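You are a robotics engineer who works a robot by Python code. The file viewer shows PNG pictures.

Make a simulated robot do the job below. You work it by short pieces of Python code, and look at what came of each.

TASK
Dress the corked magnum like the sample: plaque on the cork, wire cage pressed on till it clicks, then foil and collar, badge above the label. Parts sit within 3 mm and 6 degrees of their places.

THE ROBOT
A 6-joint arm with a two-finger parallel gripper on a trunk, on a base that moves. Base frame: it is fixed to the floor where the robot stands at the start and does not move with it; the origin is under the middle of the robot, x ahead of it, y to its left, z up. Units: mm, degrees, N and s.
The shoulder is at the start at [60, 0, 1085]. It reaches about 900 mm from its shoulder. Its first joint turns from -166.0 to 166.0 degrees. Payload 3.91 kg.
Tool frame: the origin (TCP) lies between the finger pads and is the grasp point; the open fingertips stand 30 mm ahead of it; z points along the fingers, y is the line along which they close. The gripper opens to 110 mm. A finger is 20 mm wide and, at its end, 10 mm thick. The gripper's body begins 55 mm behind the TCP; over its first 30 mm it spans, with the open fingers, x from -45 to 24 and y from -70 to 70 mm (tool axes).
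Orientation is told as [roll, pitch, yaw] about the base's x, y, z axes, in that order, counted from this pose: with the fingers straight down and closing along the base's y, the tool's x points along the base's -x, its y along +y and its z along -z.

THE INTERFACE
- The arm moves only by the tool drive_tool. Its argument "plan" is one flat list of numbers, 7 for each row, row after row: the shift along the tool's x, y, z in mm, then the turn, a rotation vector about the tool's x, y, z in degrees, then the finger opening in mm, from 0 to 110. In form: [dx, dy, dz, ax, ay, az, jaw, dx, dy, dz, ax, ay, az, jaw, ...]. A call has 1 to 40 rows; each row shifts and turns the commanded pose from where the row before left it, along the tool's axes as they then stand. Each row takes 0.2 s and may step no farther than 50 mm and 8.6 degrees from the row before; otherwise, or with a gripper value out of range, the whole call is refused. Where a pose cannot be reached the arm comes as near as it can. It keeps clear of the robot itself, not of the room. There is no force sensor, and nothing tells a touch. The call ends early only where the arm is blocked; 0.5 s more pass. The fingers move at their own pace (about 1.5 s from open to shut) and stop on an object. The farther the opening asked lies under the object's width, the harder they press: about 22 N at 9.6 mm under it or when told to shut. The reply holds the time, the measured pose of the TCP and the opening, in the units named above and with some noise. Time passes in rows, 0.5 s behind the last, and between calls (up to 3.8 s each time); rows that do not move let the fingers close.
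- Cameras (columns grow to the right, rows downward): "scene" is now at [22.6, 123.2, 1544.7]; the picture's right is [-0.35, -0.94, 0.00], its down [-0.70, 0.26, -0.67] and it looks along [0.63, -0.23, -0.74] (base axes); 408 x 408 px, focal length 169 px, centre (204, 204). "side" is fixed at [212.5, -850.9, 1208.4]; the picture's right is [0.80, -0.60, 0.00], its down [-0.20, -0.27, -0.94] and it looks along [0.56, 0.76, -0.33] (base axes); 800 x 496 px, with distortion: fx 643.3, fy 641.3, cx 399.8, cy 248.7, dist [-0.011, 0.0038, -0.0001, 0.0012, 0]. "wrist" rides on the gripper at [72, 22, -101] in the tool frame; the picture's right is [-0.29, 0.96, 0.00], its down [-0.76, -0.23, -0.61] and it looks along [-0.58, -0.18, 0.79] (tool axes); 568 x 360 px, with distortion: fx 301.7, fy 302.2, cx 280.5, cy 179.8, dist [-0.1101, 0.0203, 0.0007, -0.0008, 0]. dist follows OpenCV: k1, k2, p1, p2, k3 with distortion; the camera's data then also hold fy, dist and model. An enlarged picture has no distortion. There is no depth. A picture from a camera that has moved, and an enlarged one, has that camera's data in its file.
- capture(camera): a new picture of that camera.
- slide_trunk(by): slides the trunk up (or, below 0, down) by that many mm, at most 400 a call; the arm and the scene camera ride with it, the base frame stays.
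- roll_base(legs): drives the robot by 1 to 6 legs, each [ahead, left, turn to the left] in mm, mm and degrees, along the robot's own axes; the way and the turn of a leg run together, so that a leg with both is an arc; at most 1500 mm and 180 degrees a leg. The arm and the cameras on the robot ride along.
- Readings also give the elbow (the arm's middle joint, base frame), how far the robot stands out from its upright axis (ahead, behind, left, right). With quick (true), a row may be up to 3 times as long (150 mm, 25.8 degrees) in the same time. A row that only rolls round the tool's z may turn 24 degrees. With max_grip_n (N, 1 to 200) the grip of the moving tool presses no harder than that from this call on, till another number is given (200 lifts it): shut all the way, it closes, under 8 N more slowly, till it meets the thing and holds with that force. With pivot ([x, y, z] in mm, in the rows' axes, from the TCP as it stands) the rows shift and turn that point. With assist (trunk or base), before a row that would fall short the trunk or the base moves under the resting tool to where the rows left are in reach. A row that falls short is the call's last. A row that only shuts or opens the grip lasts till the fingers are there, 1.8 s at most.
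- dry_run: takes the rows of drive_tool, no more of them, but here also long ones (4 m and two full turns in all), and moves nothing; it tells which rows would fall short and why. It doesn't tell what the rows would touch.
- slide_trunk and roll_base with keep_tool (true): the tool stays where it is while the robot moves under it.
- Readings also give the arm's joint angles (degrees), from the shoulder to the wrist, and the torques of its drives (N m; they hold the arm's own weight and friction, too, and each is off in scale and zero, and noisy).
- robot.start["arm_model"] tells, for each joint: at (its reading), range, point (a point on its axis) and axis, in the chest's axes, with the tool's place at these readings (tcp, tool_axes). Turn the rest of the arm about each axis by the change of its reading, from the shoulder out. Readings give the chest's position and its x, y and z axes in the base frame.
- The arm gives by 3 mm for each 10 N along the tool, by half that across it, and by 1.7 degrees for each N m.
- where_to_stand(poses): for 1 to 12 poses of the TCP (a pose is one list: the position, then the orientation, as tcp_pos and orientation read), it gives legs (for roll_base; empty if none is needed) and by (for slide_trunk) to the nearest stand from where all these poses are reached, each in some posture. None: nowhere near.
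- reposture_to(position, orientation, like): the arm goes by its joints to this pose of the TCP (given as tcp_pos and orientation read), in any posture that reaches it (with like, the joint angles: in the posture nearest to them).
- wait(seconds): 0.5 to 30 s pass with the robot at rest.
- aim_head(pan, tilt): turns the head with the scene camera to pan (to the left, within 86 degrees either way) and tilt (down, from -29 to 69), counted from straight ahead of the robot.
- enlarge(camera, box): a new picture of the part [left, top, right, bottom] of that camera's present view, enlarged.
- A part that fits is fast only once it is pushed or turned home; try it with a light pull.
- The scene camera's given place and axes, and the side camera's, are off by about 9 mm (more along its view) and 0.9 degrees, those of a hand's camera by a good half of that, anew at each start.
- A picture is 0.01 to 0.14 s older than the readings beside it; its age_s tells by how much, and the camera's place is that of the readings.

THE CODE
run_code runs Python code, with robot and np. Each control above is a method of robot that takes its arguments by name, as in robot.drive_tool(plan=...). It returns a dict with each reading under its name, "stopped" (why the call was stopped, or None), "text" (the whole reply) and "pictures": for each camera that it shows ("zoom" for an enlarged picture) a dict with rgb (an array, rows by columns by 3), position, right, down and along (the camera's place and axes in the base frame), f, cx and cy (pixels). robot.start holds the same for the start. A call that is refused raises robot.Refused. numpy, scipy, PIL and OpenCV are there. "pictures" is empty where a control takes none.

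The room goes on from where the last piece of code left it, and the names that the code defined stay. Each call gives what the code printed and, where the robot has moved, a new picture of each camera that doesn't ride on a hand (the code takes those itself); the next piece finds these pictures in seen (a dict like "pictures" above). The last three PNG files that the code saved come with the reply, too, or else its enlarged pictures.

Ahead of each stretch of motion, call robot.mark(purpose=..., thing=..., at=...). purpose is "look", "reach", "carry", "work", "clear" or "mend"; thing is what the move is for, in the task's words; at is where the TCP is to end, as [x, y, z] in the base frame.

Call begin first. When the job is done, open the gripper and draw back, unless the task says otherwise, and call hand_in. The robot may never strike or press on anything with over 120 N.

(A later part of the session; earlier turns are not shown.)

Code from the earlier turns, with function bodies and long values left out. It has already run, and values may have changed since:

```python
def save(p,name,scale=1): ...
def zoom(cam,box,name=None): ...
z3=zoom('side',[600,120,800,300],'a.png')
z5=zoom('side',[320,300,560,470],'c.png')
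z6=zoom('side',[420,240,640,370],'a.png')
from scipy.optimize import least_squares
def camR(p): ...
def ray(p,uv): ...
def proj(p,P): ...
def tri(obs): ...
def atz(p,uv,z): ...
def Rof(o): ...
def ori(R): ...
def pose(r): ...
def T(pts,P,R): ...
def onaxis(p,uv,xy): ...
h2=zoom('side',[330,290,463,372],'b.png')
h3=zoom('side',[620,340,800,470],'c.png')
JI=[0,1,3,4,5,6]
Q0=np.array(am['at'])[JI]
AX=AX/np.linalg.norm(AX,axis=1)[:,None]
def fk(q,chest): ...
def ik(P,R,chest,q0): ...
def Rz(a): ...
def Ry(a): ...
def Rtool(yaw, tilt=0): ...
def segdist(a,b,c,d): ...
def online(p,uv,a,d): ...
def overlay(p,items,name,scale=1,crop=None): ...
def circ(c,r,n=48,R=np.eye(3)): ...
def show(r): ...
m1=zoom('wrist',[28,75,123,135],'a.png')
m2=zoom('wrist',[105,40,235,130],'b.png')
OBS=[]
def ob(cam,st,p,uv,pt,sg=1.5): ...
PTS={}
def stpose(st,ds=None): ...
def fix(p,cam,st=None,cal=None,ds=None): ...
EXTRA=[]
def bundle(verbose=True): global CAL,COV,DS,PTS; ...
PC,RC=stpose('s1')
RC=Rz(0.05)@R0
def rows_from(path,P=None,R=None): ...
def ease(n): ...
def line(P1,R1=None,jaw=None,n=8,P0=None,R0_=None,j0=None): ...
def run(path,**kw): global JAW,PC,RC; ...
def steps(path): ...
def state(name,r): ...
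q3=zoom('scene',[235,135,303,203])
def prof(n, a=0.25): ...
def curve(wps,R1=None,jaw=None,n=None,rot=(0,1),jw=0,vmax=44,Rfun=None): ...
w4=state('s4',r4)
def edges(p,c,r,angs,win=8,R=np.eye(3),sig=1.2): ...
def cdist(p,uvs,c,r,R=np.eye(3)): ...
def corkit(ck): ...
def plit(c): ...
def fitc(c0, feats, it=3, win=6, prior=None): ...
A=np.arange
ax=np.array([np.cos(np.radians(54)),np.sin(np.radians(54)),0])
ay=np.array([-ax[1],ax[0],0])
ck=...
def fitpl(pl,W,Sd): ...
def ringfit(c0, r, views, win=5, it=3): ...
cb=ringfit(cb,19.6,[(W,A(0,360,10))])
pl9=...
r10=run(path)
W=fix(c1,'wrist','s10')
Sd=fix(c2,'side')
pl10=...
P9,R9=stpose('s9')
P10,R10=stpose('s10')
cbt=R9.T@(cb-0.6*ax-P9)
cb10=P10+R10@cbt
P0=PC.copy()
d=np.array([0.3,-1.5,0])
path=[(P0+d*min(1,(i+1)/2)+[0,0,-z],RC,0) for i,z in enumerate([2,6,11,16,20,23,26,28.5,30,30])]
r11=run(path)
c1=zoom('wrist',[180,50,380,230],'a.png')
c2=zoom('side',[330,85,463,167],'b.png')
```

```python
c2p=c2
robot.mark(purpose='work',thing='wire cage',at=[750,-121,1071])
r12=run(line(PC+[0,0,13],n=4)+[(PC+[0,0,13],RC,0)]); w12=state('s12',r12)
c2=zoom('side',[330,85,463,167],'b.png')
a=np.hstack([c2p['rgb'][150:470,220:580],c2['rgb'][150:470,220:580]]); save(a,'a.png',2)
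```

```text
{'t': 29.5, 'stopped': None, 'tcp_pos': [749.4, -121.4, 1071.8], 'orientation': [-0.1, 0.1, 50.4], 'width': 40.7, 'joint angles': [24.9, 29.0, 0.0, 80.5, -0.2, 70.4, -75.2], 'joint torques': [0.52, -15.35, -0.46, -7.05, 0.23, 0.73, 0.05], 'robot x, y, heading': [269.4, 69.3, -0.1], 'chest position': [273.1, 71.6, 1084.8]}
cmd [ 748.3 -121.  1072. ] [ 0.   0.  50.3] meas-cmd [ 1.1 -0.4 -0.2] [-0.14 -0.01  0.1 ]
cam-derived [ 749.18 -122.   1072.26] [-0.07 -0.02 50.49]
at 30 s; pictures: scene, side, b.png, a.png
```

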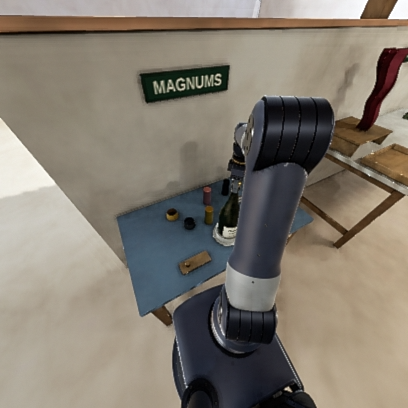

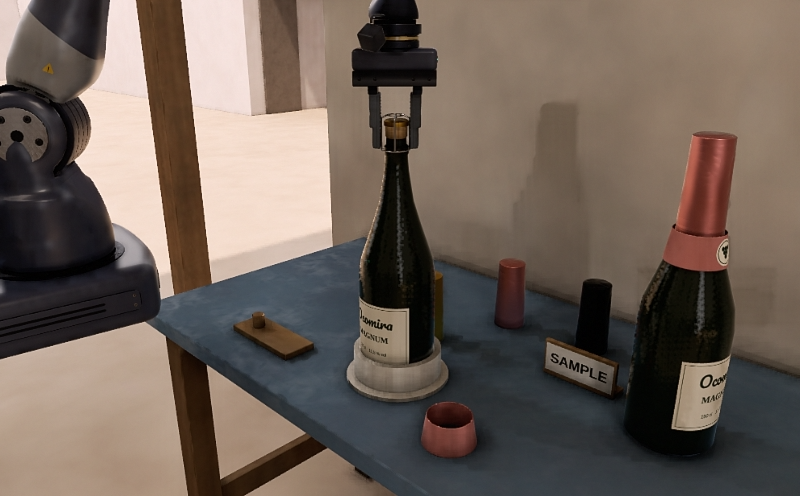

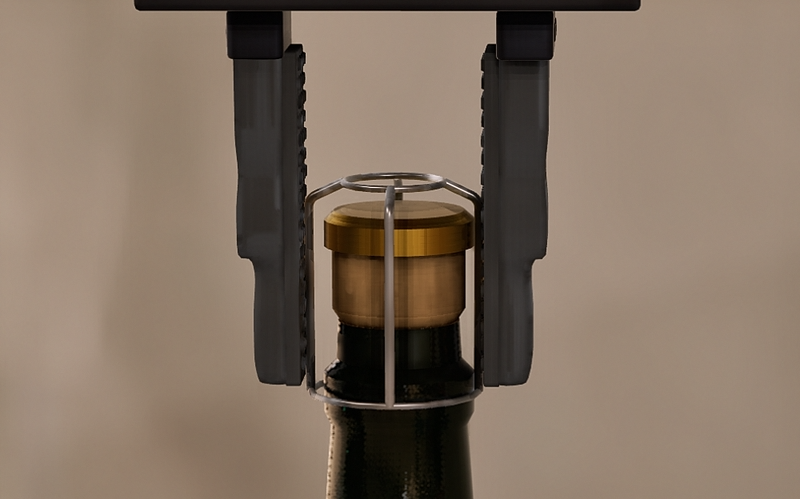

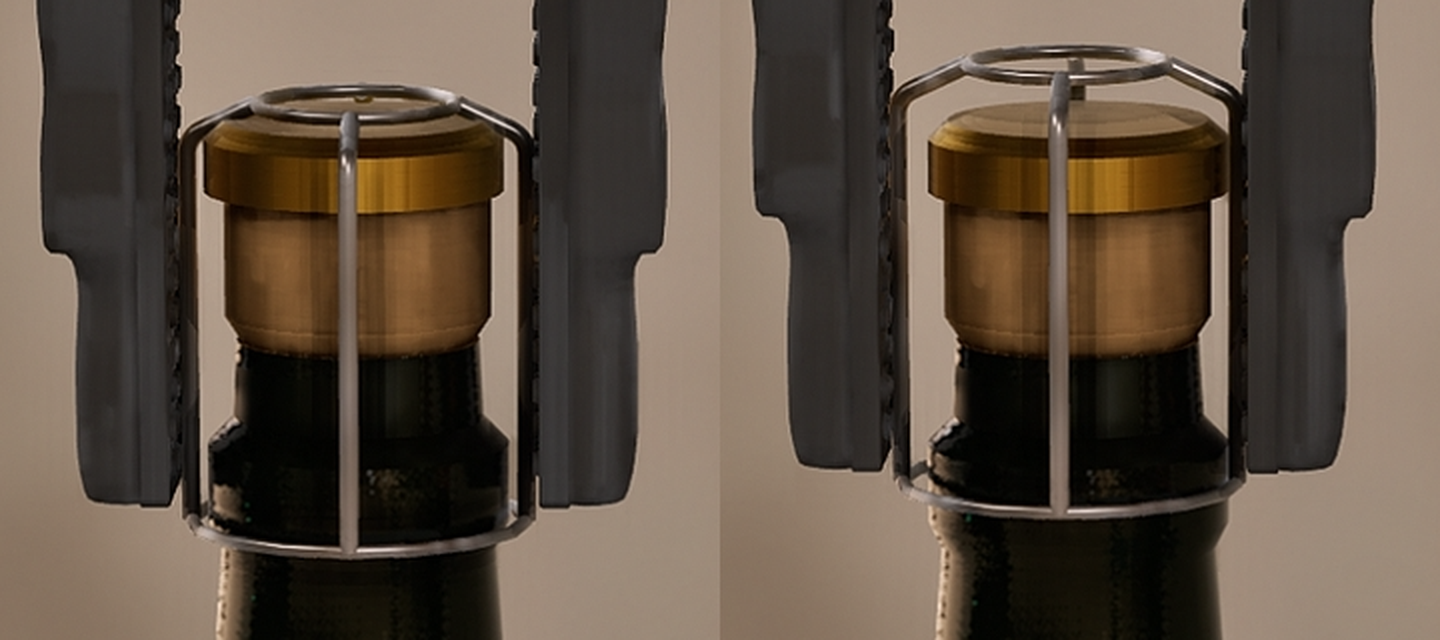

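```python
P0=PC.copy(); d=np.array([0.3,-0.3,0])
robot.mark(purpose='mend',thing='wire cage',at=[750,-121,1090])
up=[(P0+d+[0,0,z],RC,0) for z in (3,10,17,20)]
r=run(up,max_grip_n=200); c2=zoom('side',[330,85,463,167],'a.png')
robot.mark(purpose='work',thing='wire cage',at=[750,-121,1065])
dn=[(P0+d+[0,0,z],RC,0) for z in (17,10,3,-3,-8,-13,-17,-20,-21,-21)]
r13=run(dn); w13=state('s13',r13)
c2=zoom('side',[330,85,463,167],'b.png')
a=np.hstack([c2p['rgb'][150:470,220:580],c2['rgb'][150:470,220:580]]); save(a,'c.png',2)
```

```text
{'t': 30.8, 'stopped': None, 'tcp_pos': [749.6, -121.3, 1095.4], 'orientation': [0.0, 0.2, 50.5], 'width': 40.7, 'joint angles': [24.9, 28.0, 0.0, 78.0, -0.1, 74.1, -75.3], 'joint torques': [0.73, -15.99, 0.29, -7.1, 0.22, 0.22, 0.06], 'robot x, y, heading': [269.4, 69.3, -0.1], 'chest position': [273.0, 71.7, 1084.7]}
cmd [ 748.6 -121.3 1092. ] [ 0.   0.  50.3] meas-cmd [1.  0.  3.4] [-0.15  0.13  0.2 ]
{'t': 32.8, 'stopped': None, 'tcp_pos': [749.5, -122.6, 1060.7], 'orientation': [-0.2, 0.0, 50.5], 'width': 40.4, 'joint angles': [24.9, 30.0, 0.0, 81.2, -0.1, 68.6, -75.3], 'joint torques': [0.78, -6.55, -0.08, 0.02, 0.22, 0.4, 0.03], 'robot x, y, heading': [269.4, 69.3, -0.1], 'chest position': [273.1, 70.7, 1085.0]}
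cmd [ 748.6 -121.3 1051. ] [ 0.   0.  50.3] meas-cmd [ 0.9 -1.3  9.7] [-0.13 -0.15  0.2 ]
cam-derived [ 749.83 -121.   1059.16] [-0.2  -0.14 50.47]
at 33 s; pictures: scene, side, a.png, b.png, c.png
```

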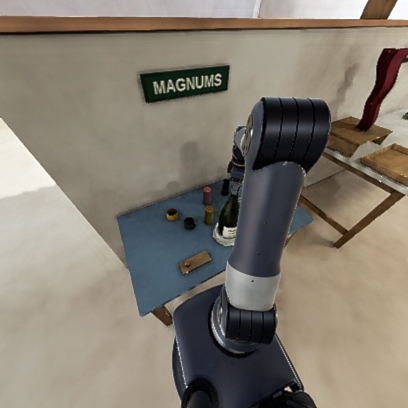

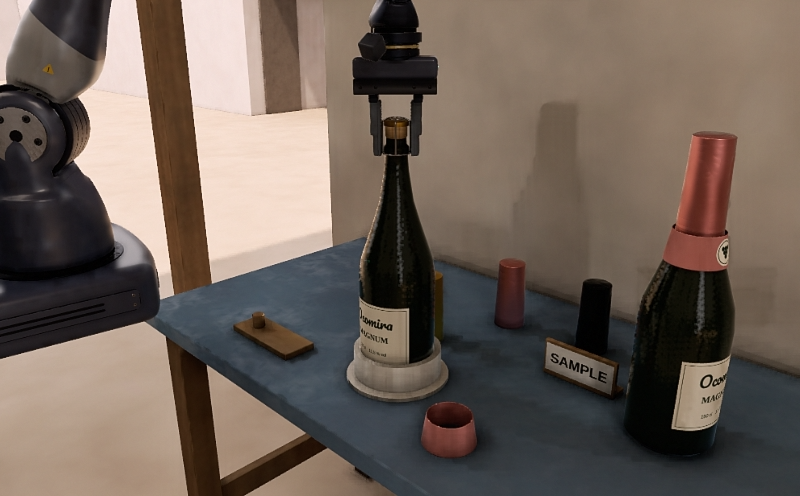

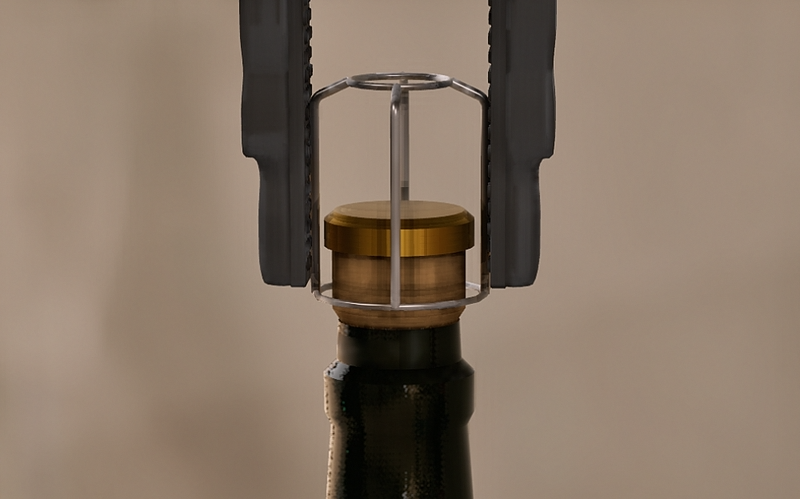

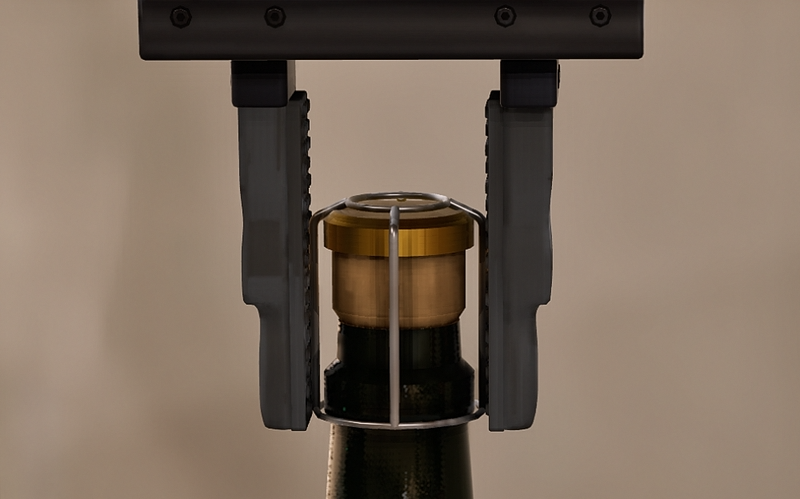

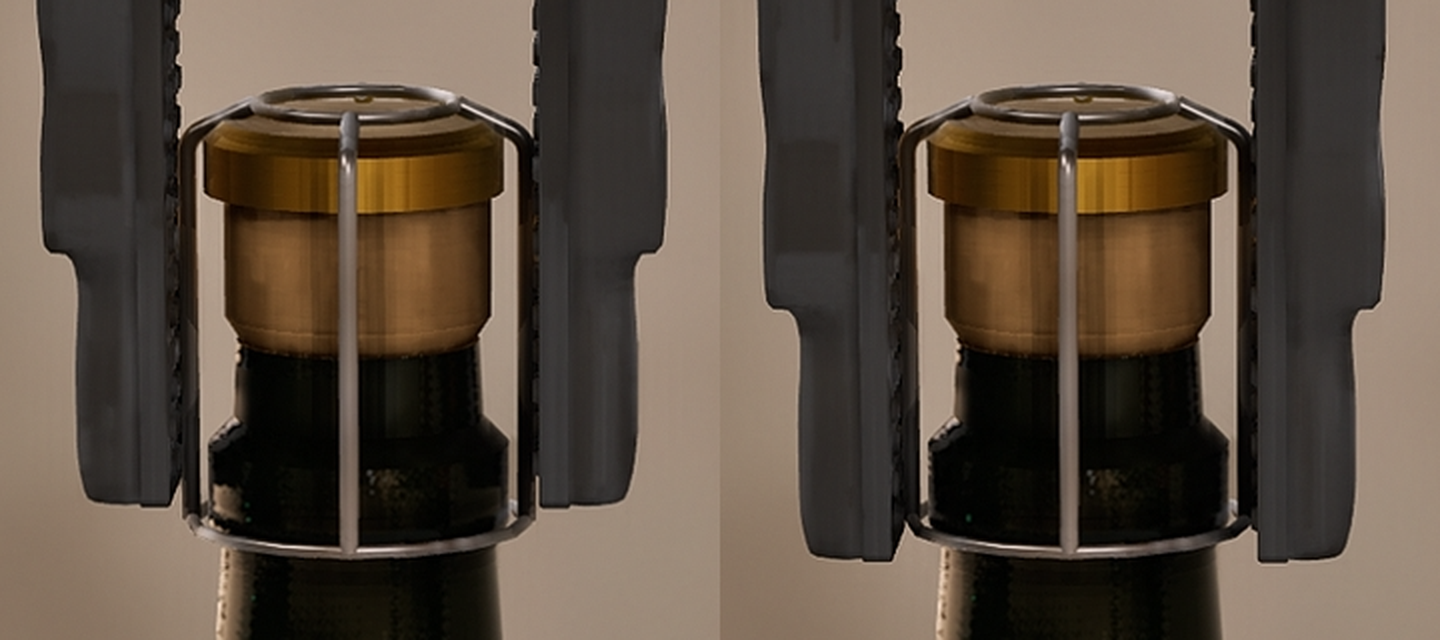

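```python
c2p=c2
robot.mark(purpose='work',thing='wire cage',at=[750,-121,1063])
r14=run(line(PC+[0,0,12.5],n=5)+[(PC+[0,0,12.5],RC,0)]); w14=state('s14',r14)
c2=zoom('side',[330,85,463,167])
a=np.hstack([c2p['rgb'][150:470,220:580],c2['rgb'][150:470,220:580]]); save(a,'a.png',2)
```

```text
{'t': 34.1, 'stopped': None, 'tcp_pos': [749.6, -122.7, 1060.6], 'orientation': [0.0, -0.1, 50.5], 'width': 40.2, 'joint angles': [25.0, 29.9, 0.0, 81.2, 0.0, 68.9, -75.4], 'joint torques': [1.94, -18.95, -0.27, -9.76, -0.06, 0.29, 0.03], 'robot x, y, heading': [269.4, 69.3, -0.1], 'chest position': [273.8, 71.6, 1084.4]}
cmd [ 748.6 -121.3 1063.5] [ 0.   0.  50.3] meas-cmd [ 1.  -1.4 -2.9] [ 0.08 -0.06  0.2 ]
cam-derived [ 750.11 -121.97 1060.73] [ 0.11 -0.14 50.45]
at 34 s; pictures: scene, side, a.png
```

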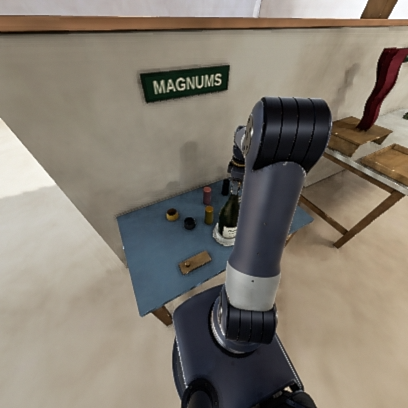

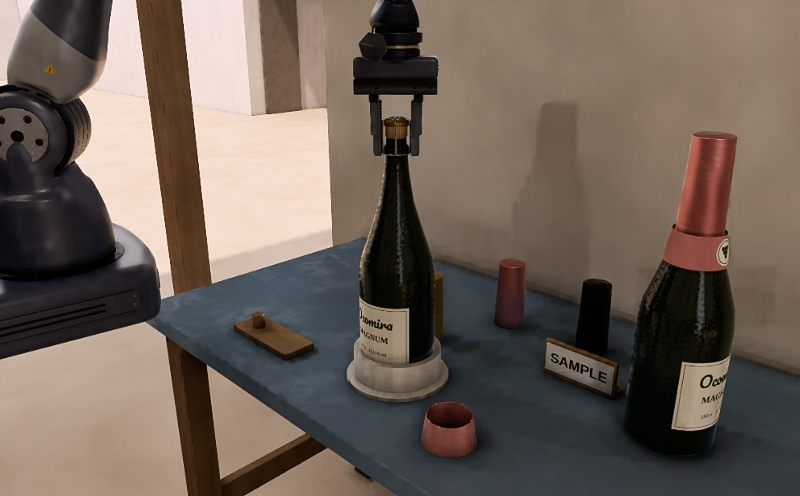

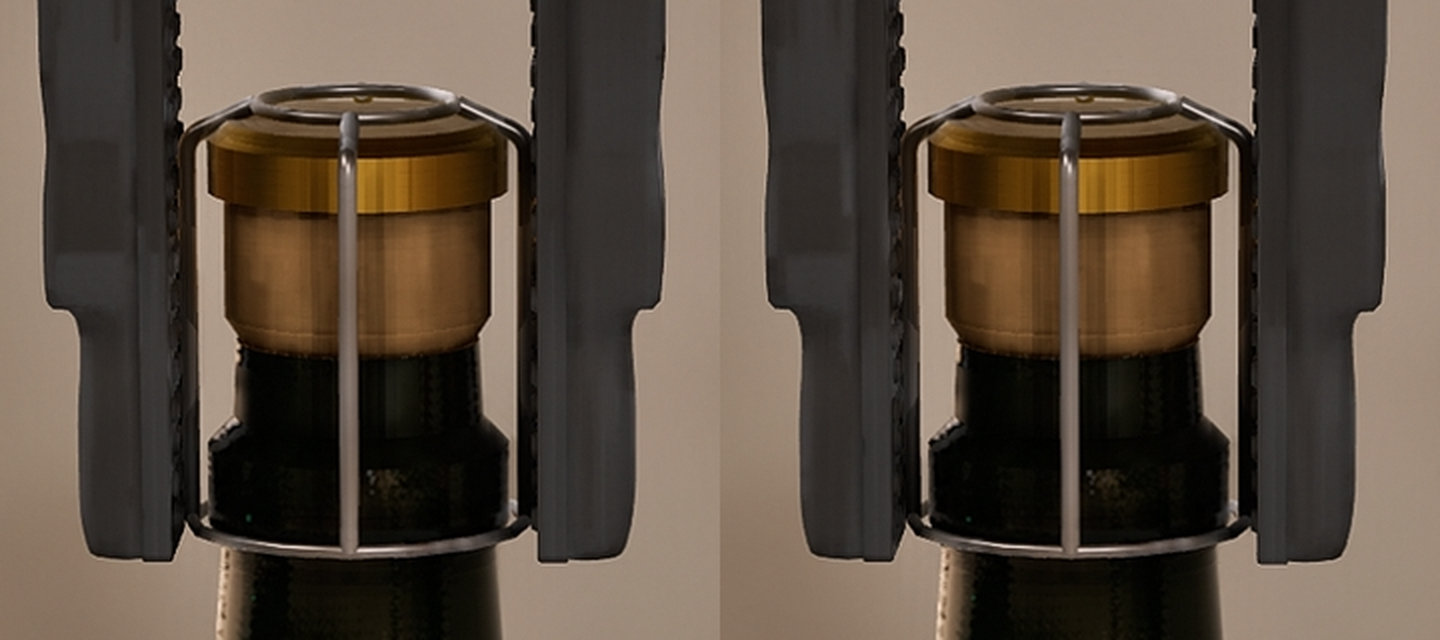

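```python
f1=zoom('scene',[175,170,243,238],'a.png'); f2=zoom('side',[445,250,578,332],'b.png'); f3=zoom('wrist',[60,60,240,200],'c.png')
```

```text
at 34 s; pictures: a.png, b.png, c.png
```

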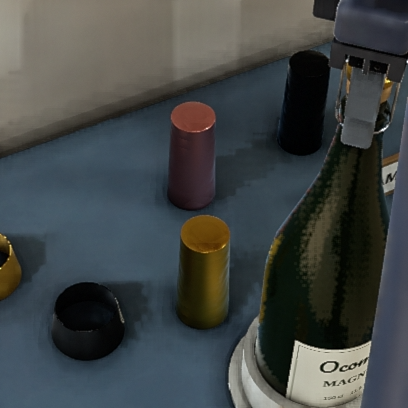

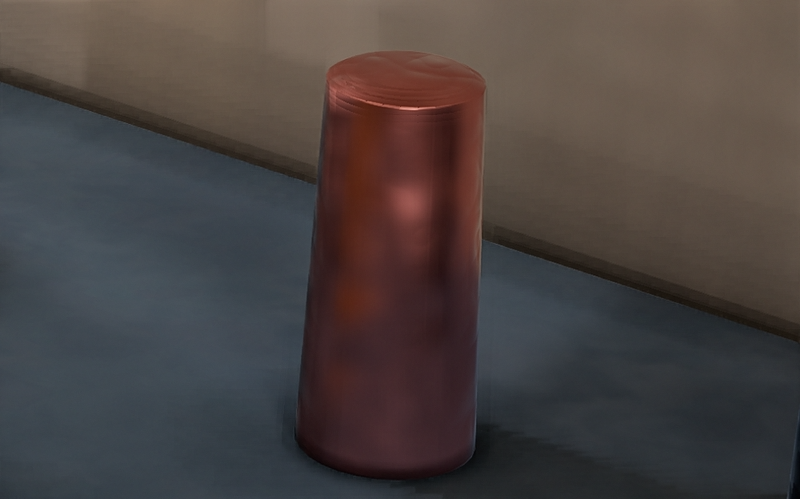

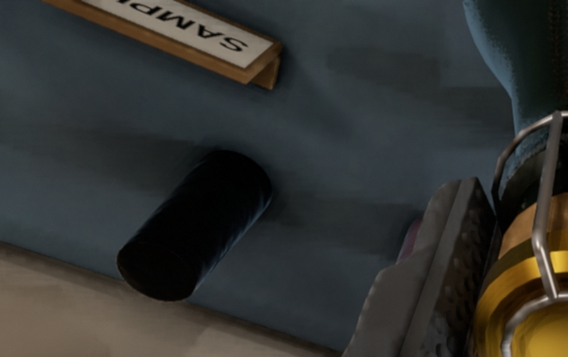

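```python
ob('side',None,f2,(407,80),'pink',2); ob('scene',None,f1,(193,117),'pink',2); ob('wrist','s4',w4,(190,163),'pink',1.5)
OBS[:]=[o for o in OBS if not(isinstance(o[4],str) and o[4]=='goldtop' and o[0]=='scene')]
ob('scene',None,f1,(205,233),'goldtop',2)
ob('scene',None,f1,(309,63),'black',3); ob('side',None,z6,(645,171),'black',2); ob('wrist','s14',f3,(157,272),'black',3)
EXTRA.append(lambda p:np.array([p['pink'][2]-p['goldtop'][2],p['pink'][2]-p['black'][2]])/.5)
bundle()
Sd=fix(f2,'side'); print([onaxis(Sd,uv,PTS['pink'][:2]) for uv in ((328,76),(487,84),(296,437),(476,447))])
print('wall',atz(Sd,(0,84),678),atz(Sd,(795,343),678))
```

```text
side [-5.06 -4.01 13.39  0.09 -0.32 -0.35] +- [2.61 2.46 1.73 0.14 0.15 0.1 ]
scene [4.56 8.4  6.71 0.15 0.07 0.68] +- [3.3  3.61 2.12 0.22 0.2  0.14]
wrist [ 5.09  2.71 -0.38  0.76 -0.33  0.55] +- [0.36 0.37 0.5  0.11 0.11 0.12]
bFL [663.07 189.41 689.31] +- [0.81 0.84 0.8 ]
bFR [686.49  32.75 689.39] +- [0.63 0.59 0.74]
bNL [605.08 180.58 689.35] +- [0.67 0.87 0.78]
bNR [627.75  22.66 689.32] +- [0.77 0.81 0.74]
black [1063.9  -250.64  797.25] +- [2.06 1.42 1.34]
cagebot [655.97  71.47 692.19] +- [0.53 0.51 0.84]
cagetop [656.09  71.57 740.02] +- [0.52 0.48 0.75]
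collar [ 701.72 -299.14  718.86] +- [1.09 0.94 1.13]
cork [ 750.14 -120.68 1077.18] +- [0.71 0.74 0.62]
goldtop [868.01 -52.32 797.3 ] +- [1.42 1.15 1.41]
labelTL [715.63 -74.35 819.86] +- [2.37 3.23 6.31]
pink [1023.4   -99.56  797.3 ] +- [1.94 1.62 1.32]
plaque [639.26 145.15 717.36] +- [0.63 0.67 0.99]
tabNL [503.59 395.92 677.95] +- [1.27 2.   2.46]
rms 0.641581824386441 [('wrist', 's0', 'bNR', [-0.5, 2.5]), ('scene', None, 'tabNL', [1.2, 2.3]), ('wrist', 's2', (-10, -30, 30), [1.6, 2.2])]
[(-23.3, 797.5), (23.2, 798.0), (-27.4, 678.1), (27.1, 679.4)]
wall [1131.92  207.31  678.  ] [1182.23 -128.89  678.  ]
at 34 s; pictures: none, as the robot has not moved
```

```python
def segpts(a,b,n=12): return np.array(a)+np.linspace(0,1,n)[:,None]*(np.array(b)-np.array(a))
def body(q,ch,jaw=70):
    P,R,pts=fk(q,ch); lat=ch[1]@Rz(-(q[0]-Q0[0]))@AX[1]; sh,el,wr=pts[1],pts[2],pts[4]; S={}
    S['upper']=(segpts(sh,el),62); S['elbow']=(segpts(el+0*lat,el-70*lat),72); S['fore']=(segpts(el-55*lat,wr),55)
    S['wrist']=(segpts(wr-35*lat,wr+15*lat),55); S['flange']=(segpts(wr,P-110*R[:,2]),42)
    g=np.array([[x,y,z] for x in(-45,-10,24) for y in np.linspace(-70,70,9) for z in(-55,-70,-85,-100)]); S['palm']=(g@R.T+P,2)
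    S['cam']=(np.array([[82,24,-111],[50,15,-120]])@R.T+P,24)
    g=np.array([[x,sg*(jaw/2+y),z] for x in(-10,10) for sg in(-1,1) for y in(0,14) for z in np.linspace(-55,30,8)]); S['fingers']=(g@R.T+P,1)
    return S
def bottle(c,top):
    z=np.arange(680,top,8.); r=np.interp(z,[680,735,736,860,900,940,990,1030,1090],[72,72,58,58,50,34,22,21,22]); return np.c_[np.full(len(z),c[0]),np.full(len(z),c[1]),z],r
def cyl(c,z0,z1,r): z=np.linspace(z0,z1,8); return np.c_[np.full(8,c[0]),np.full(8,c[1]),z],np.full(8,r)
OB={'bottle':bottle([750.2,-120.8],1082),'sample':bottle([950,-478],1090),'gold':cyl(PTS['goldtop'],678,797,27),'black':cyl(PTS['black'],678,797,27),
    'sign':(segpts([900,-230,720],[925,-360,720]),np.full(12,45.))}
def clear(q,ch,jaw=70,skip=()):
    best=(1e9,'')
    for bn,(X,r) in body(q,ch,jaw).items():
        for on,(C,rr) in OB.items():
            if (bn,on) in skip: continue
            dh=np.maximum(np.linalg.norm(X[:,None,:2]-C[None,:,:2],axis=2)-rr,0); d=np.sqrt(dh**2+(X[:,None,2]-C[None,:,2])**2).min()-r
            if d<best[0]: best=(round(float(d)),bn+'/'+on)
        d=X[:,2].min()-r-678
        if d<best[0] and (bn,'table') not in skip: best=(round(float(d)),bn+'/table')
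        d=((np.array([1182.,-129])-X[:,:2])@np.array([.989,.148])).min()-r
        if d<best[0]: best=(round(float(d)),bn+'/wall')
    return best
CH=(np.array(r14['chest position'],float),np.array(r14['chest axes'],float).T)
qn=np.array(r14['joint angles'])[JI]; print(fk(qn,CH)[0])
res=[]
for dz in (0,60):
  ch=(CH[0]+[0,0,dz],CH[1])
  for az in (-90,-75,-60,-45,-30,-15):
    for tilt in (25,35,45,55):
      for up in (0,1):
        R=Rtool(az+180,-tilt) if up else Rtool(az,tilt)
        P=np.array([1023.4,-99.6,775])-10*R[:,2]
        q,e=ik(P,R,ch,np.array([10,80,50,0,30,-(az+180*up)]))
        if e<1: res.append((clear(q,ch),dz,az,tilt,up,q.round(0).tolist()))
for x in sorted(res,key=lambda x:-x[0][0])[:30]: print(x)
```

```text
[ 748.99 -121.53 1060.71]
((39, 'palm/gold'), 60, -75, 55, 0, [0.0, 105.0, 12.0, -62.0, 63.0, 106.0])
((39, 'palm/gold'), 60, -75, 55, 1, [0.0, 105.0, 12.0, -62.0, 63.0, -74.0])
((38, 'elbow/bottle'), 0, -75, 55, 0, [0.0, 94.0, 25.0, -63.0, 62.0, 108.0])
((38, 'elbow/bottle'), 0, -75, 55, 1, [0.0, 94.0, 25.0, -63.0, 62.0, -72.0])
((36, 'palm/gold'), 0, -60, 45, 0, [4.0, 85.0, 41.0, -60.0, 43.0, 98.0])
((36, 'palm/gold'), 60, -60, 45, 0, [4.0, 93.0, 34.0, -61.0, 42.0, 100.0])
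((35, 'fore/bottle'), 60, -60, 35, 0, [6.0, 93.0, 30.0, -42.0, 44.0, 82.0])
((35, 'fore/bottle'), 60, -45, 45, 0, [6.0, 89.0, 45.0, -73.0, 28.0, 101.0])
((34, 'fore/bottle'), 0, -45, 45, 0, [6.0, 81.0, 51.0, -70.0, 28.0, 97.0])
((33, 'fore/bottle'), 0, -60, 35, 0, [6.0, 84.0, 37.0, -41.0, 45.0, 81.0])
((31, 'elbow/bottle'), 0, -75, 45, 0, [2.0, 91.0, 25.0, -52.0, 60.0, 99.0])
((31, 'elbow/bottle'), 0, -75, 45, 1, [2.0, 91.0, 25.0, -52.0, 60.0, -81.0])
((31, 'palm/gold'), 0, -60, 35, 1, [6.0, 84.0, 37.0, -41.0, 45.0, -99.0])
((31, 'elbow/bottle'), 60, -75, 45, 0, [2.0, 101.0, 15.0, -51.0, 60.0, 98.0])
((31, 'elbow/bottle'), 60, -75, 45, 1, [2.0, 101.0, 15.0, -51.0, 60.0, -82.0])
((31, 'palm/gold'), 60, -60, 35, 1, [6.0, 93.0, 30.0, -43.0, 44.0, -98.0])
((24, 'palm/gold'), 0, -60, 55, 0, [2.0, 87.0, 43.0, -76.0, 46.0, 114.0])
((24, 'palm/gold'), 60, -60, 55, 0, [2.0, 96.0, 35.0, -77.0, 46.0, 115.0])
((24, 'fore/bottle'), 60, -45, 35, 0, [8.0, 89.0, 40.0, -44.0, 30.0, 72.0])
((24, 'fore/bottle'), 60, -45, 35, 1, [8.0, 89.0, 40.0, -44.0, 30.0, -108.0])
((23, 'elbow/bottle'), 0, -75, 35, 0, [5.0, 90.0, 23.0, -39.0, 60.0, 89.0])
((23, 'elbow/bottle'), 0, -75, 35, 1, [5.0, 90.0, 23.0, -39.0, 60.0, -91.0])
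((23, 'palm/gold'), 0, -45, 55, 0, [5.0, 82.0, 54.0, -96.0, 32.0, 123.0])
((23, 'elbow/bottle'), 60, -75, 35, 0, [5.0, 100.0, 14.0, -39.0, 60.0, 89.0])
((23, 'elbow/bottle'), 60, -75, 35, 1, [5.0, 100.0, 14.0, -39.0, 60.0, -91.0])
((23, 'palm/gold'), 60, -45, 55, 0, [5.0, 91.0, 47.0, -99.0, 32.0, 126.0])
((22, 'fore/bottle'), 0, -45, 35, 0, [8.0, 81.0, 45.0, -41.0, 32.0, 69.0])
((22, 'fore/bottle'), 0, -45, 35, 1, [8.0, 81.0, 45.0, -41.0, 32.0, -111.0])
((21, 'palm/gold'), 0, -60, 45, 1, [4.0, 85.0, 41.0, -60.0, 43.0, -82.0])
((21, 'palm/gold'), 60, -60, 45, 1, [4.0, 93.0, 34.0, -61.0, 42.0, -80.0])
at 34 s; pictures: none, as the robot has not moved
```

```python
from scipy.optimize import brentq
def oncone(p,uv,c,z0,r0,z1,r1):
    o,v=ray(p,uv); f=lambda t:np.linalg.norm((o+t*v)[:2]-c[:2])-(r0+(r1-r0)*((o+t*v)[2]-z0)/(z1-z0))
    t0=(np.array(c[:2])-o[:2])@v[:2]/(v[:2]@v[:2]); ts=np.linspace(t0-300,t0+150,1800); fs=np.array([f(t) for t in ts]); i=np.argmax(fs<0)
    if fs[i]>=0: return None
    X=o+brentq(f,ts[i-1],ts[i])*v; return round(float(np.degrees(np.arctan2(X[1]-c[1],X[0]-c[0]))%360),1),round(float(X[2]),1)
BC=np.array([750.1,-120.8]); H2=fix(h2,'side')
print('body',[onaxis(H2,uv,BC) for uv in ((176,20),(630,20),(182,280),(628,280))])
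rb=57.5
print('label right edge',[oncone(H2,uv,BC,0,rb,1,rb) for uv in ((475,112),(474,440),(460,128))],'MAGNUM',[oncone(H2,uv,BC,0,rb,1,rb) for uv in ((184,240),(349,310))],'150cl',[oncone(H2,uv,BC,0,rb,1,rb) for uv in ((188,322),(339,394))])
M2=fix(m2,'wrist','s1'); print('label left edge',[oncone(M2,uv,BC,0,rb,1,rb) for uv in ((280,263),(349,170))],'M',oncone(M2,(245,175),BC,0,rb,1,rb),'150',oncone(M2,(252,153),BC,0,rb,1,rb))
F1=fix(f1,'scene'); print('scene left edge',[oncone(F1,uv,BC,0,rb,1,rb) for uv in ((295,341),(287,400))])
CC=PTS['collar'].copy(); M1=fix(m1,'wrist','s1'); Z5=fix(z5,'side')
print([onaxis(Z5,uv,CC[:2]) for uv in ((359,335),(498,339),(345,413),(508,419))])
CC=fitc(CC,[(M1,0,30.3,A(0,360,10),1),(Z5,0,30.3,A(-20,130,10),1)],win=5)
overlay(M1,[(circ(CC,30.3),'lime'),(circ(CC-[0,0,41],36.4),'cyan')],'a.png',4,(220,130,450,320))
Z3=fix(z3,'side'); save(z3['rgb'][290:430,500:640],'b.png',6)
```

```text
body [(-57.4, 820.7), (56.4, 819.9), (-57.7, 748.2), (56.9, 747.3)]
label right edge [(250.0, 818.8), (249.8, 730.4), (246.3, 815.1)] MAGNUM [(155.1, 763.6), (219.2, 766.7)] 150cl [(157.8, 741.7), (216.5, 743.3)]
label left edge [(126.6, 819.1), (126.6, 729.8)] M (155.6, 766.7) 150 (160.3, 744.3)
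scene left edge [(126.9, 819.3), (128.8, 726.1)]
[(-31.2, 718.8), (31.0, 720.1), (-37.2, 677.1), (36.9, 678.4)]
fit [ 702.81 -299.55  719.32] rms 1.48 [np.float64(0.9), np.float64(0.2)]
at 34 s; pictures: a.png, b.png
```

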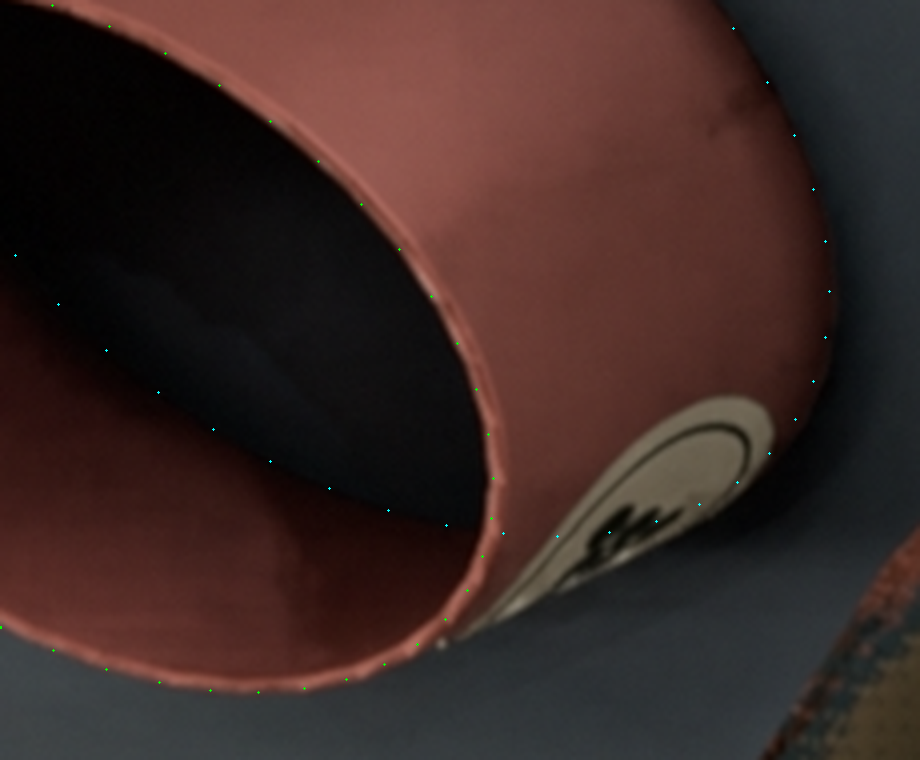

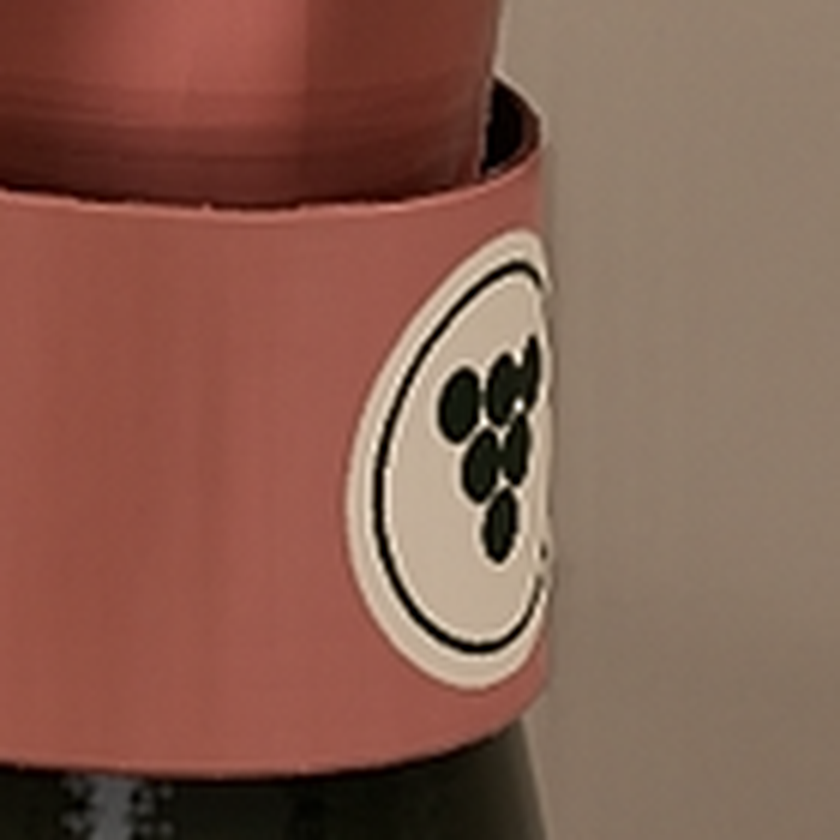

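```python
def unz(pts,x0,y0,sc): return [((u+.5)/sc-.5+x0,(v+.5)/sc-.5+y0) for u,v in pts]
def cono(p,uv,c,dr=0.3): return oncone(p,uv,c,c[2],31.0+dr,c[2]-42,37.1+dr)
pts=unz([(480,618),(520,575),(560,520),(600,470),(650,425),(690,403),(730,397),(762,408),(774,435)],220,130,4)
E=np.array([cono(M1,uv,CC) for uv in pts if cono(M1,uv,CC)]); print(E, 'grape tip',cono(M1,unz([(668,520)],220,130,4)[0],CC))
# sample
SC,e=tri([(Z3,(554,43)),(fix(q3,'scene'),(0,0))]); save(q3,'a.png',2)
H3=fix(h3,'side')
SB=atz(H3,(283,345),678); print('sample base',SB)
Sxy=np.array([941.,-468.])
print([onaxis(Z3,uv,Sxy) for uv in ((492,40),(616,47),(436,295),(591,309),(409,385),(592,405))],[onaxis(H3,uv,Sxy) for uv in ((110,330),(460,375),(150,20),(527,30))])
```

```text
[[ 21.8 716.3]
 [ 30.5 714.7]
 [ 39.5 712.1]
 [ 45.4 708.1]
 [ 48.6 702.3]
 [ 48.5 697.3]
 [ 45.7 692.1]
 [ 40.1 687.1]
 [ 32.1 683.3]] grape tip (21.8, 692.7)
sample base [ 955.34 -463.08  678.  ]
[(-22.5, 1083.0), (23.7, 1083.4), (-29.7, 970.9), (31.3, 973.0), (-35.4, 928.0), (38.1, 930.6)] [(-54.9, 678.9), (57.6, 695.3), (-55.3, 804.3), (58.0, 827.0)]
at 34 s; pictures: a.png
```

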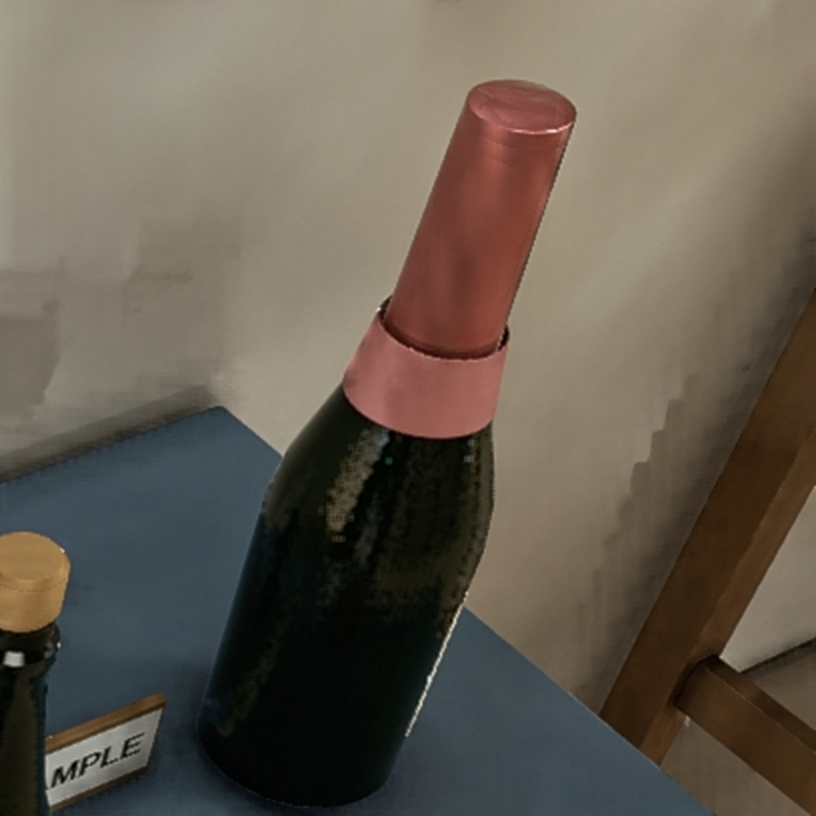

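```python
SC,e=tri([(Z3,(554,43)),(fix(q3,'scene'),(261,53))]); print('sample top',SC,e)
o,v=ray(Z3,(513.5,302)); t=(SC[:2]-o[:2])@v[:2]/(v[:2]@v[:2]); SCc=o+t*v; print('sample collar top',SCc)
print('badge left edge',cono(Z3,unz([(345,500)],500,290,6)[0],SCc),'tip grape',cono(Z3,unz([(500,530)],500,290,6)[0],SCc),'bottom',cono(Z3,unz([(472,688)],500,290,6)[0],SCc),'top',cono(Z3,unz([(520,230)],500,290,6)[0],SCc))
print('label left edge',oncone(H3,(333,84),SCc,0,57.2,1,57.2),oncone(H3,(293,340),SCc,0,57.2,1,57.2))
def fb(x): return np.hypot(np.radians(E[:,0]-x[0])*(31.3+(CC[2]-E[:,1])*6.1/42),E[:,1]-x[1])-x[2]
print(least_squares(fb,[20,699,17]).x, least_squares(lambda x:fb(np.r_[x,16.8]),[20,699]).x)
S0f=fix(seen['side'],'side'); print('chest bottom',[ (lambda o,v:o+v*(-110-o[1])/v[1])(*ray(S0f,uv)) for uv in ((0,358),(150,320),(158,300))])
```

```text
sample top [ 947.45 -465.77 1082.36] [0.1, 0.1]
sample collar top [ 947.62 -466.1   969.65]
badge left edge (244.3, 949.0) tip grape (270.1, 944.6) bottom (265.2, 933.8) top (273.6, 965.8)
label left edge (209.9, 817.9) (210.3, 722.6)
[ 19.73 698.77  17.36] [ 20.88 698.95]
chest bottom [array([ 238.11, -110.  ,  876.27]), array([ 393.09, -110.  ,  874.77]), array([ 405.41, -110.  ,  897.34])]
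at 34 s; pictures: none, as the robot has not moved
```

```python
OB['sample']=bottle([947.5,-466],1085)
def best_ik(P,R,ch,inits):
    out=[ik(np.array(P,float),R,ch,np.array(q0,float)) for q0 in inits]; return min(out,key=lambda x:x[1])
for st in ((360,50),(380,20),(400,0),(420,-20)):
  for dz in (0,60):
    ch=(np.array([st[0]+4,st[1]+1,1084.5+dz]),np.eye(3)); print(st,dz,'leg',round(np.hypot(st[0]-551,st[1]-345)-296-32))
    res=[]
    for az in (-90,-75,-60,-45,-30,-15):
      for tilt in (0,15,25,35,45):
        for up in (0,1):
          R=Rtool(az+180,-tilt) if up else Rtool(az,tilt)
          q,e=ik(np.array([1023.4,-99.6,775])-10*R[:,2],R,ch,np.array([10,80,50,0,30,-(az+180*up)]))
          if e<1 and q[2]>25: res.append((clear(q,ch),az,tilt,up,q.round(0).tolist()))
    for x in sorted(res,key=lambda x:-x[0][0])[:4]: print('    foil',x)
    for phi in (-105,-90,-75):
        R=Rtool(phi,-47); q,e=ik(np.array([702.5,-299.5,702])-18*R[:,2],R,ch,np.array([55,95,30,20,95,30]))
        R=Rtool(phi+167,-47); q2,e2=ik(np.array([750,-121,1125])-18*R[:,2],R,ch,np.array([5,18,96,-50,70,-75])); q3_,e3=ik(np.array([750,-121,953])-18*R[:,2],R,ch,q2)
        print('    collar',phi,q.round(0),round(e),clear(q,ch,skip=[('fingers','table')]),q2.round(0),round(e2),q3_.round(0),round(e3),clear(q3_,ch,skip=[('fingers','bottle')]))
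```

```text
(360, 50) 0 leg 23
    foil ((55, 'palm/gold'), -75, 25, 0, [6.0, 75.0, 56.0, -34.0, 45.0, 92.0])
    foil ((54, 'fore/bottle'), -60, 25, 0, [7.0, 72.0, 62.0, -35.0, 36.0, 80.0])
    foil ((50, 'elbow/bottle'), -90, 25, 0, [6.0, 78.0, 49.0, -31.0, 55.0, 102.0])
    foil ((50, 'elbow/bottle'), -90, 25, 1, [6.0, 78.0, 49.0, -31.0, 55.0, -78.0])
    collar -105 [65. 88. 51. 28. 81. 25.] 0 (39, 'palm/table') [  4.  22.  91. -42.  91. -57.] 0 [  4.  40. 100. -45.  71. -38.] 0 (7, 'cam/bottle')
    collar -90 [61. 91. 44. 20. 89. 20.] 0 (39, 'palm/table') [  2.  16.  99. -47.  81. -65.] 0 [  2.  36. 108. -55.  62. -40.] 0 (7, 'cam/bottle')
    collar -75 [58. 93. 38. 13. 95. 13.] 0 (39, 'palm/table') [  2.   9. 106. -51.  71. -73.] 0 [  2.  33. 116. -67.  53. -41.] 0 (7, 'cam/bottle')
(360, 50) 60 leg 23
    foil ((62, 'elbow/bottle'), -90, 25, 0, [6.0, 85.0, 44.0, -32.0, 53.0, 104.0])
    foil ((61, 'palm/gold'), -90, 25, 1, [6.0, 85.0, 44.0, -32.0, 53.0, -76.0])
    foil ((58, 'elbow/bottle'), -90, 35, 0, [3.0, 88.0, 42.0, -43.0, 57.0, 114.0])
    foil ((58, 'elbow/bottle'), -90, 35, 1, [3.0, 88.0, 42.0, -43.0, 57.0, -66.0])
    collar -105 [65. 97. 42. 28. 81. 25.] 0 (39, 'palm/table') [  4.  27.  96. -42.  83. -51.] 0 [  4.  49. 100. -48.  65. -32.] 0 (7, 'cam/bottle')
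    collar -90 [ 61. 100.  34.  20.  89.  20.] 0 (39, 'palm/table') [  2.  21. 104. -48.  74. -57.] 0 [  2.  46. 108. -59.  57. -31.] 0 (7, 'cam/bottle')
    collar -75 [ 58. 103.  27.  13.  96.  13.] 0 (39, 'palm/table') [  2.  16. 111. -55.  64. -63.] 0 [  2.  43. 116. -75.  49. -28.] 0 (7, 'cam/bottle')
(380, 20) 0 leg 39
    foil ((62, 'palm/gold'), -90, 25, 0, [3.0, 75.0, 55.0, -32.0, 53.0, 107.0])
    foil ((61, 'palm/gold'), -90, 25, 1, [3.0, 75.0, 55.0, -32.0, 53.0, -73.0])
    foil ((60, 'elbow/bottle'), -90, 35, 1, [-0.0, 77.0, 55.0, -43.0, 57.0, -63.0])
    foil ((59, 'fore/bottle'), -90, 15, 0, [6.0, 74.0, 55.0, -19.0, 51.0, 96.0])
    collar -105 [66. 85. 61. 29. 76. 22.] 0 (39, 'palm/table') [ -0.  19.  95. -40.  93. -54.] 0 [ -0.  38. 104. -43.  71. -35.] 0 (7, 'cam/bottle')
    collar -90 [62. 87. 55. 20. 83. 17.] 0 (39, 'palm/table') [ -3.  13. 102. -45.  84. -61.] 0 [ -3.  35. 112. -52.  63. -37.] 0 (7, 'cam/bottle')
    collar -75 [58. 88. 50. 12. 88. 11.] 0 (39, 'palm/table') [ -4.   7. 109. -49.  74. -69.] 0 [ -4.  31. 119. -64.  55. -37.] 0 (7, 'cam/bottle')
(380, 20) 60 leg 39
    foil ((68, 'fore/bottle'), -60, 15, 0, [7.0, 78.0, 59.0, -21.0, 35.0, 69.0])
    foil ((66, 'palm/gold'), -90, 15, 0, [6.0, 81.0, 51.0, -20.0, 48.0, 97.0])
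    foil ((64, 'palm/gold'), -90, 15, 1, [6.0, 81.0, 51.0, -20.0, 48.0, -83.0])
    foil ((64, 'fore/bottle'), -45, 15, 0, [9.0, 77.0, 62.0, -18.0, 30.0, 51.0])
    collar -105 [66. 94. 53. 29. 75. 21.] 0 (39, 'palm/table') [ -0.  24. 100. -40.  85. -47.] 0 [ -0.  47. 104. -45.  65. -28.] 0 (7, 'cam/bottle')
    collar -90 [62. 96. 46. 20. 82. 17.] 0 (39, 'palm/table') [ -3.  19. 107. -46.  76. -53.] 0 [ -3.  45. 111. -57.  57. -28.] 0 (7, 'cam/bottle')
    collar -75 [58. 98. 41. 12. 87. 11.] 0 (39, 'palm/table') [ -4.  13. 114. -53.  67. -60.] 0 [ -4.  43. 119. -72.  50. -24.] 0 (7, 'cam/bottle')
(400, 0) 0 leg 49
    foil ((67, 'fore/bottle'), -60, 15, 0, [6.0, 68.0, 69.0, -21.0, 36.0, 71.0])
    foil ((66, 'palm/gold'), -90, 15, 0, [5.0, 71.0, 62.0, -20.0, 48.0, 99.0])
    foil ((64, 'palm/gold'), -90, 15, 1, [5.0, 71.0, 62.0, -20.0, 48.0, -81.0])
    foil ((63, 'palm/gold'), -75, 15, 0, [5.0, 69.0, 65.0, -21.0, 42.0, 86.0])
    collar -105 [67. 83. 68. 28. 72. 19.] 0 (39, 'palm/table') [ -4.  16.  99. -39.  94. -51.] 0 [ -4.  36. 108. -41.  71. -32.] 0 (7, 'cam/bottle')
    collar -90 [63. 84. 62. 20. 78. 15.] 0 (39, 'palm/table') [ -7.  10. 105. -44.  86. -59.] 0 [ -7.  33. 115. -50.  63. -34.] 0 (7, 'cam/bottle')
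    collar -75 [58. 86. 58. 12. 83. 10.] 0 (39, 'palm/table') [ -8.   4. 112. -48.  77. -67.] 0 [ -8.  30. 123. -62.  56. -34.] 0 (7, 'cam/bottle')
(400, 0) 60 leg 49
    foil ((76, 'fingers/table'), -75, 0, 0, [10.0, 78.0, 56.0, -0.0, 45.0, 65.0])
    foil ((76, 'fingers/table'), -45, 0, 1, [10.0, 78.0, 56.0, -0.0, 45.0, -145.0])
    foil ((76, 'fingers/table'), -30, 0, 1, [10.0, 78.0, 56.0, -0.0, 45.0, -160.0])
    foil ((74, 'fingers/table'), -45, 15, 0, [7.0, 75.0, 68.0, -21.0, 27.0, 56.0])
    collar -105 [67. 92. 60. 29. 71. 18.] 0 (39, 'palm/table') [ -4.  22. 103. -39.  86. -44.] 0 [ -4.  46. 108. -44.  64. -25.] 0 (7, 'cam/bottle')
    collar -90 [63. 93. 54. 20. 77. 15.] 0 (39, 'palm/table') [ -7.  16. 110. -45.  78. -51.] 0 [ -7.  44. 115. -55.  57. -24.] 0 (7, 'cam/bottle')
    collar -75 [58. 95. 50. 12. 82. 10.] 0 (39, 'palm/table') [ -8.  11. 117. -51.  69. -57.] 0 [ -8.  42. 122. -70.  51. -21.] 0 (7, 'cam/bottle')
(420, -20) 0 leg 60
    foil ((73, 'fore/bottle'), -45, 15, 0, [5.0, 65.0, 77.0, -21.0, 28.0, 58.0])
    foil ((69, 'palm/gold'), -60, 15, 0, [4.0, 66.0, 74.0, -23.0, 34.0, 75.0])
    foil ((68, 'cam/gold'), -45, 25, 0, [2.0, 65.0, 82.0, -50.0, 22.0, 88.0])
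    foil ((67, 'upper/bottle'), -90, 0, 0, [8.0, 68.0, 66.0, -0.0, 45.0, 82.0])
    collar -105 [68. 81. 74. 28. 69. 16.] 0 (39, 'palm/table') [ -7.  13. 102. -37.  95. -48.] 0 [ -7.  35. 111. -39.  71. -29.] 0 (7, 'cam/bottle')
    collar -90 [64. 82. 68. 20. 74. 13.] 0 (39, 'palm/table') [-11.   8. 108. -42.  88. -56.] 0 [-11.  32. 118. -48.  64. -31.] 0 (7, 'cam/bottle')
    collar -75 [59. 83. 65. 12. 78.  8.] 0 (39, 'palm/table') [-13.   1. 114. -47.  80. -64.] 0 [-13.  28. 125. -59.  57. -31.] 0 (7, 'cam/bottle')
(420, -20) 60 leg 60
    foil ((76, 'fingers/table'), -75, 0, 0, [8.0, 76.0, 63.0, -0.0, 41.0, 67.0])
    foil ((76, 'fingers/table'), -45, 0, 1, [8.0, 76.0, 63.0, -0.0, 41.0, -143.0])
    foil ((76, 'fingers/table'), -30, 0, 1, [8.0, 76.0, 63.0, -0.0, 41.0, -158.0])
    foil ((74, 'fingers/table'), -45, 15, 0, [5.0, 73.0, 73.0, -24.0, 24.0, 62.0])
    collar -105 [68. 90. 66. 28. 67. 15.] 0 (39, 'palm/table') [ -7.  19. 107. -37.  87. -42.] 0 [ -7.  45. 111. -42.  63. -22.] 0 (7, 'cam/bottle')
    collar -90 [64. 91. 61. 20. 73. 12.] 0 (39, 'palm/table') [-11.  14. 113. -43.  80. -48.] 0 [-11.  43. 118. -53.  57. -21.] 0 (7, 'cam/bottle')
    collar -75 [59. 92. 57. 12. 77.  8.] 0 (39, 'palm/table') [-13.   8. 120. -49.  72. -54.] 0 [-13.  41. 125. -67.  51. -17.] 0 (7, 'cam/bottle')
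at 34 s; pictures: none, as the robot has not moved
```

```python
robot.mark(purpose='clear',thing='wire cage',at=[749,-121,1135])
path=[(PC,RC,72)]+line(PC+[0,0,71.5],None,72,n=4)
r15=run(path); c2=zoom('side',[330,85,463,167],'a.png')
w15=state('s15',r15); c1=zoom('wrist',[180,20,380,200],'b.png')
```

```text
{'t': 36.0, 'stopped': None, 'tcp_pos': [750.6, -121.8, 1134.8], 'orientation': [0.0, -0.1, 50.5], 'width': 72.4, 'joint angles': [24.9, 26.0, 0.0, 73.5, 0.0, 80.5, -75.3], 'joint torques': [1.49, -15.34, -0.09, -7.71, 0.28, 0.06, 0.0], 'robot x, y, heading': [269.4, 69.3, -0.1], 'chest position': [273.4, 71.6, 1084.6]}
cmd [ 748.6 -121.3 1135. ] [ 0.   0.  50.3] meas-cmd [ 2.  -0.5 -0.2] [ 0.08 -0.06  0.2 ]
cam-derived [ 750.17 -122.26 1133.69] [ 0.03 -0.25 50.41]
at 36 s; pictures: scene, side, a.png, b.png
```

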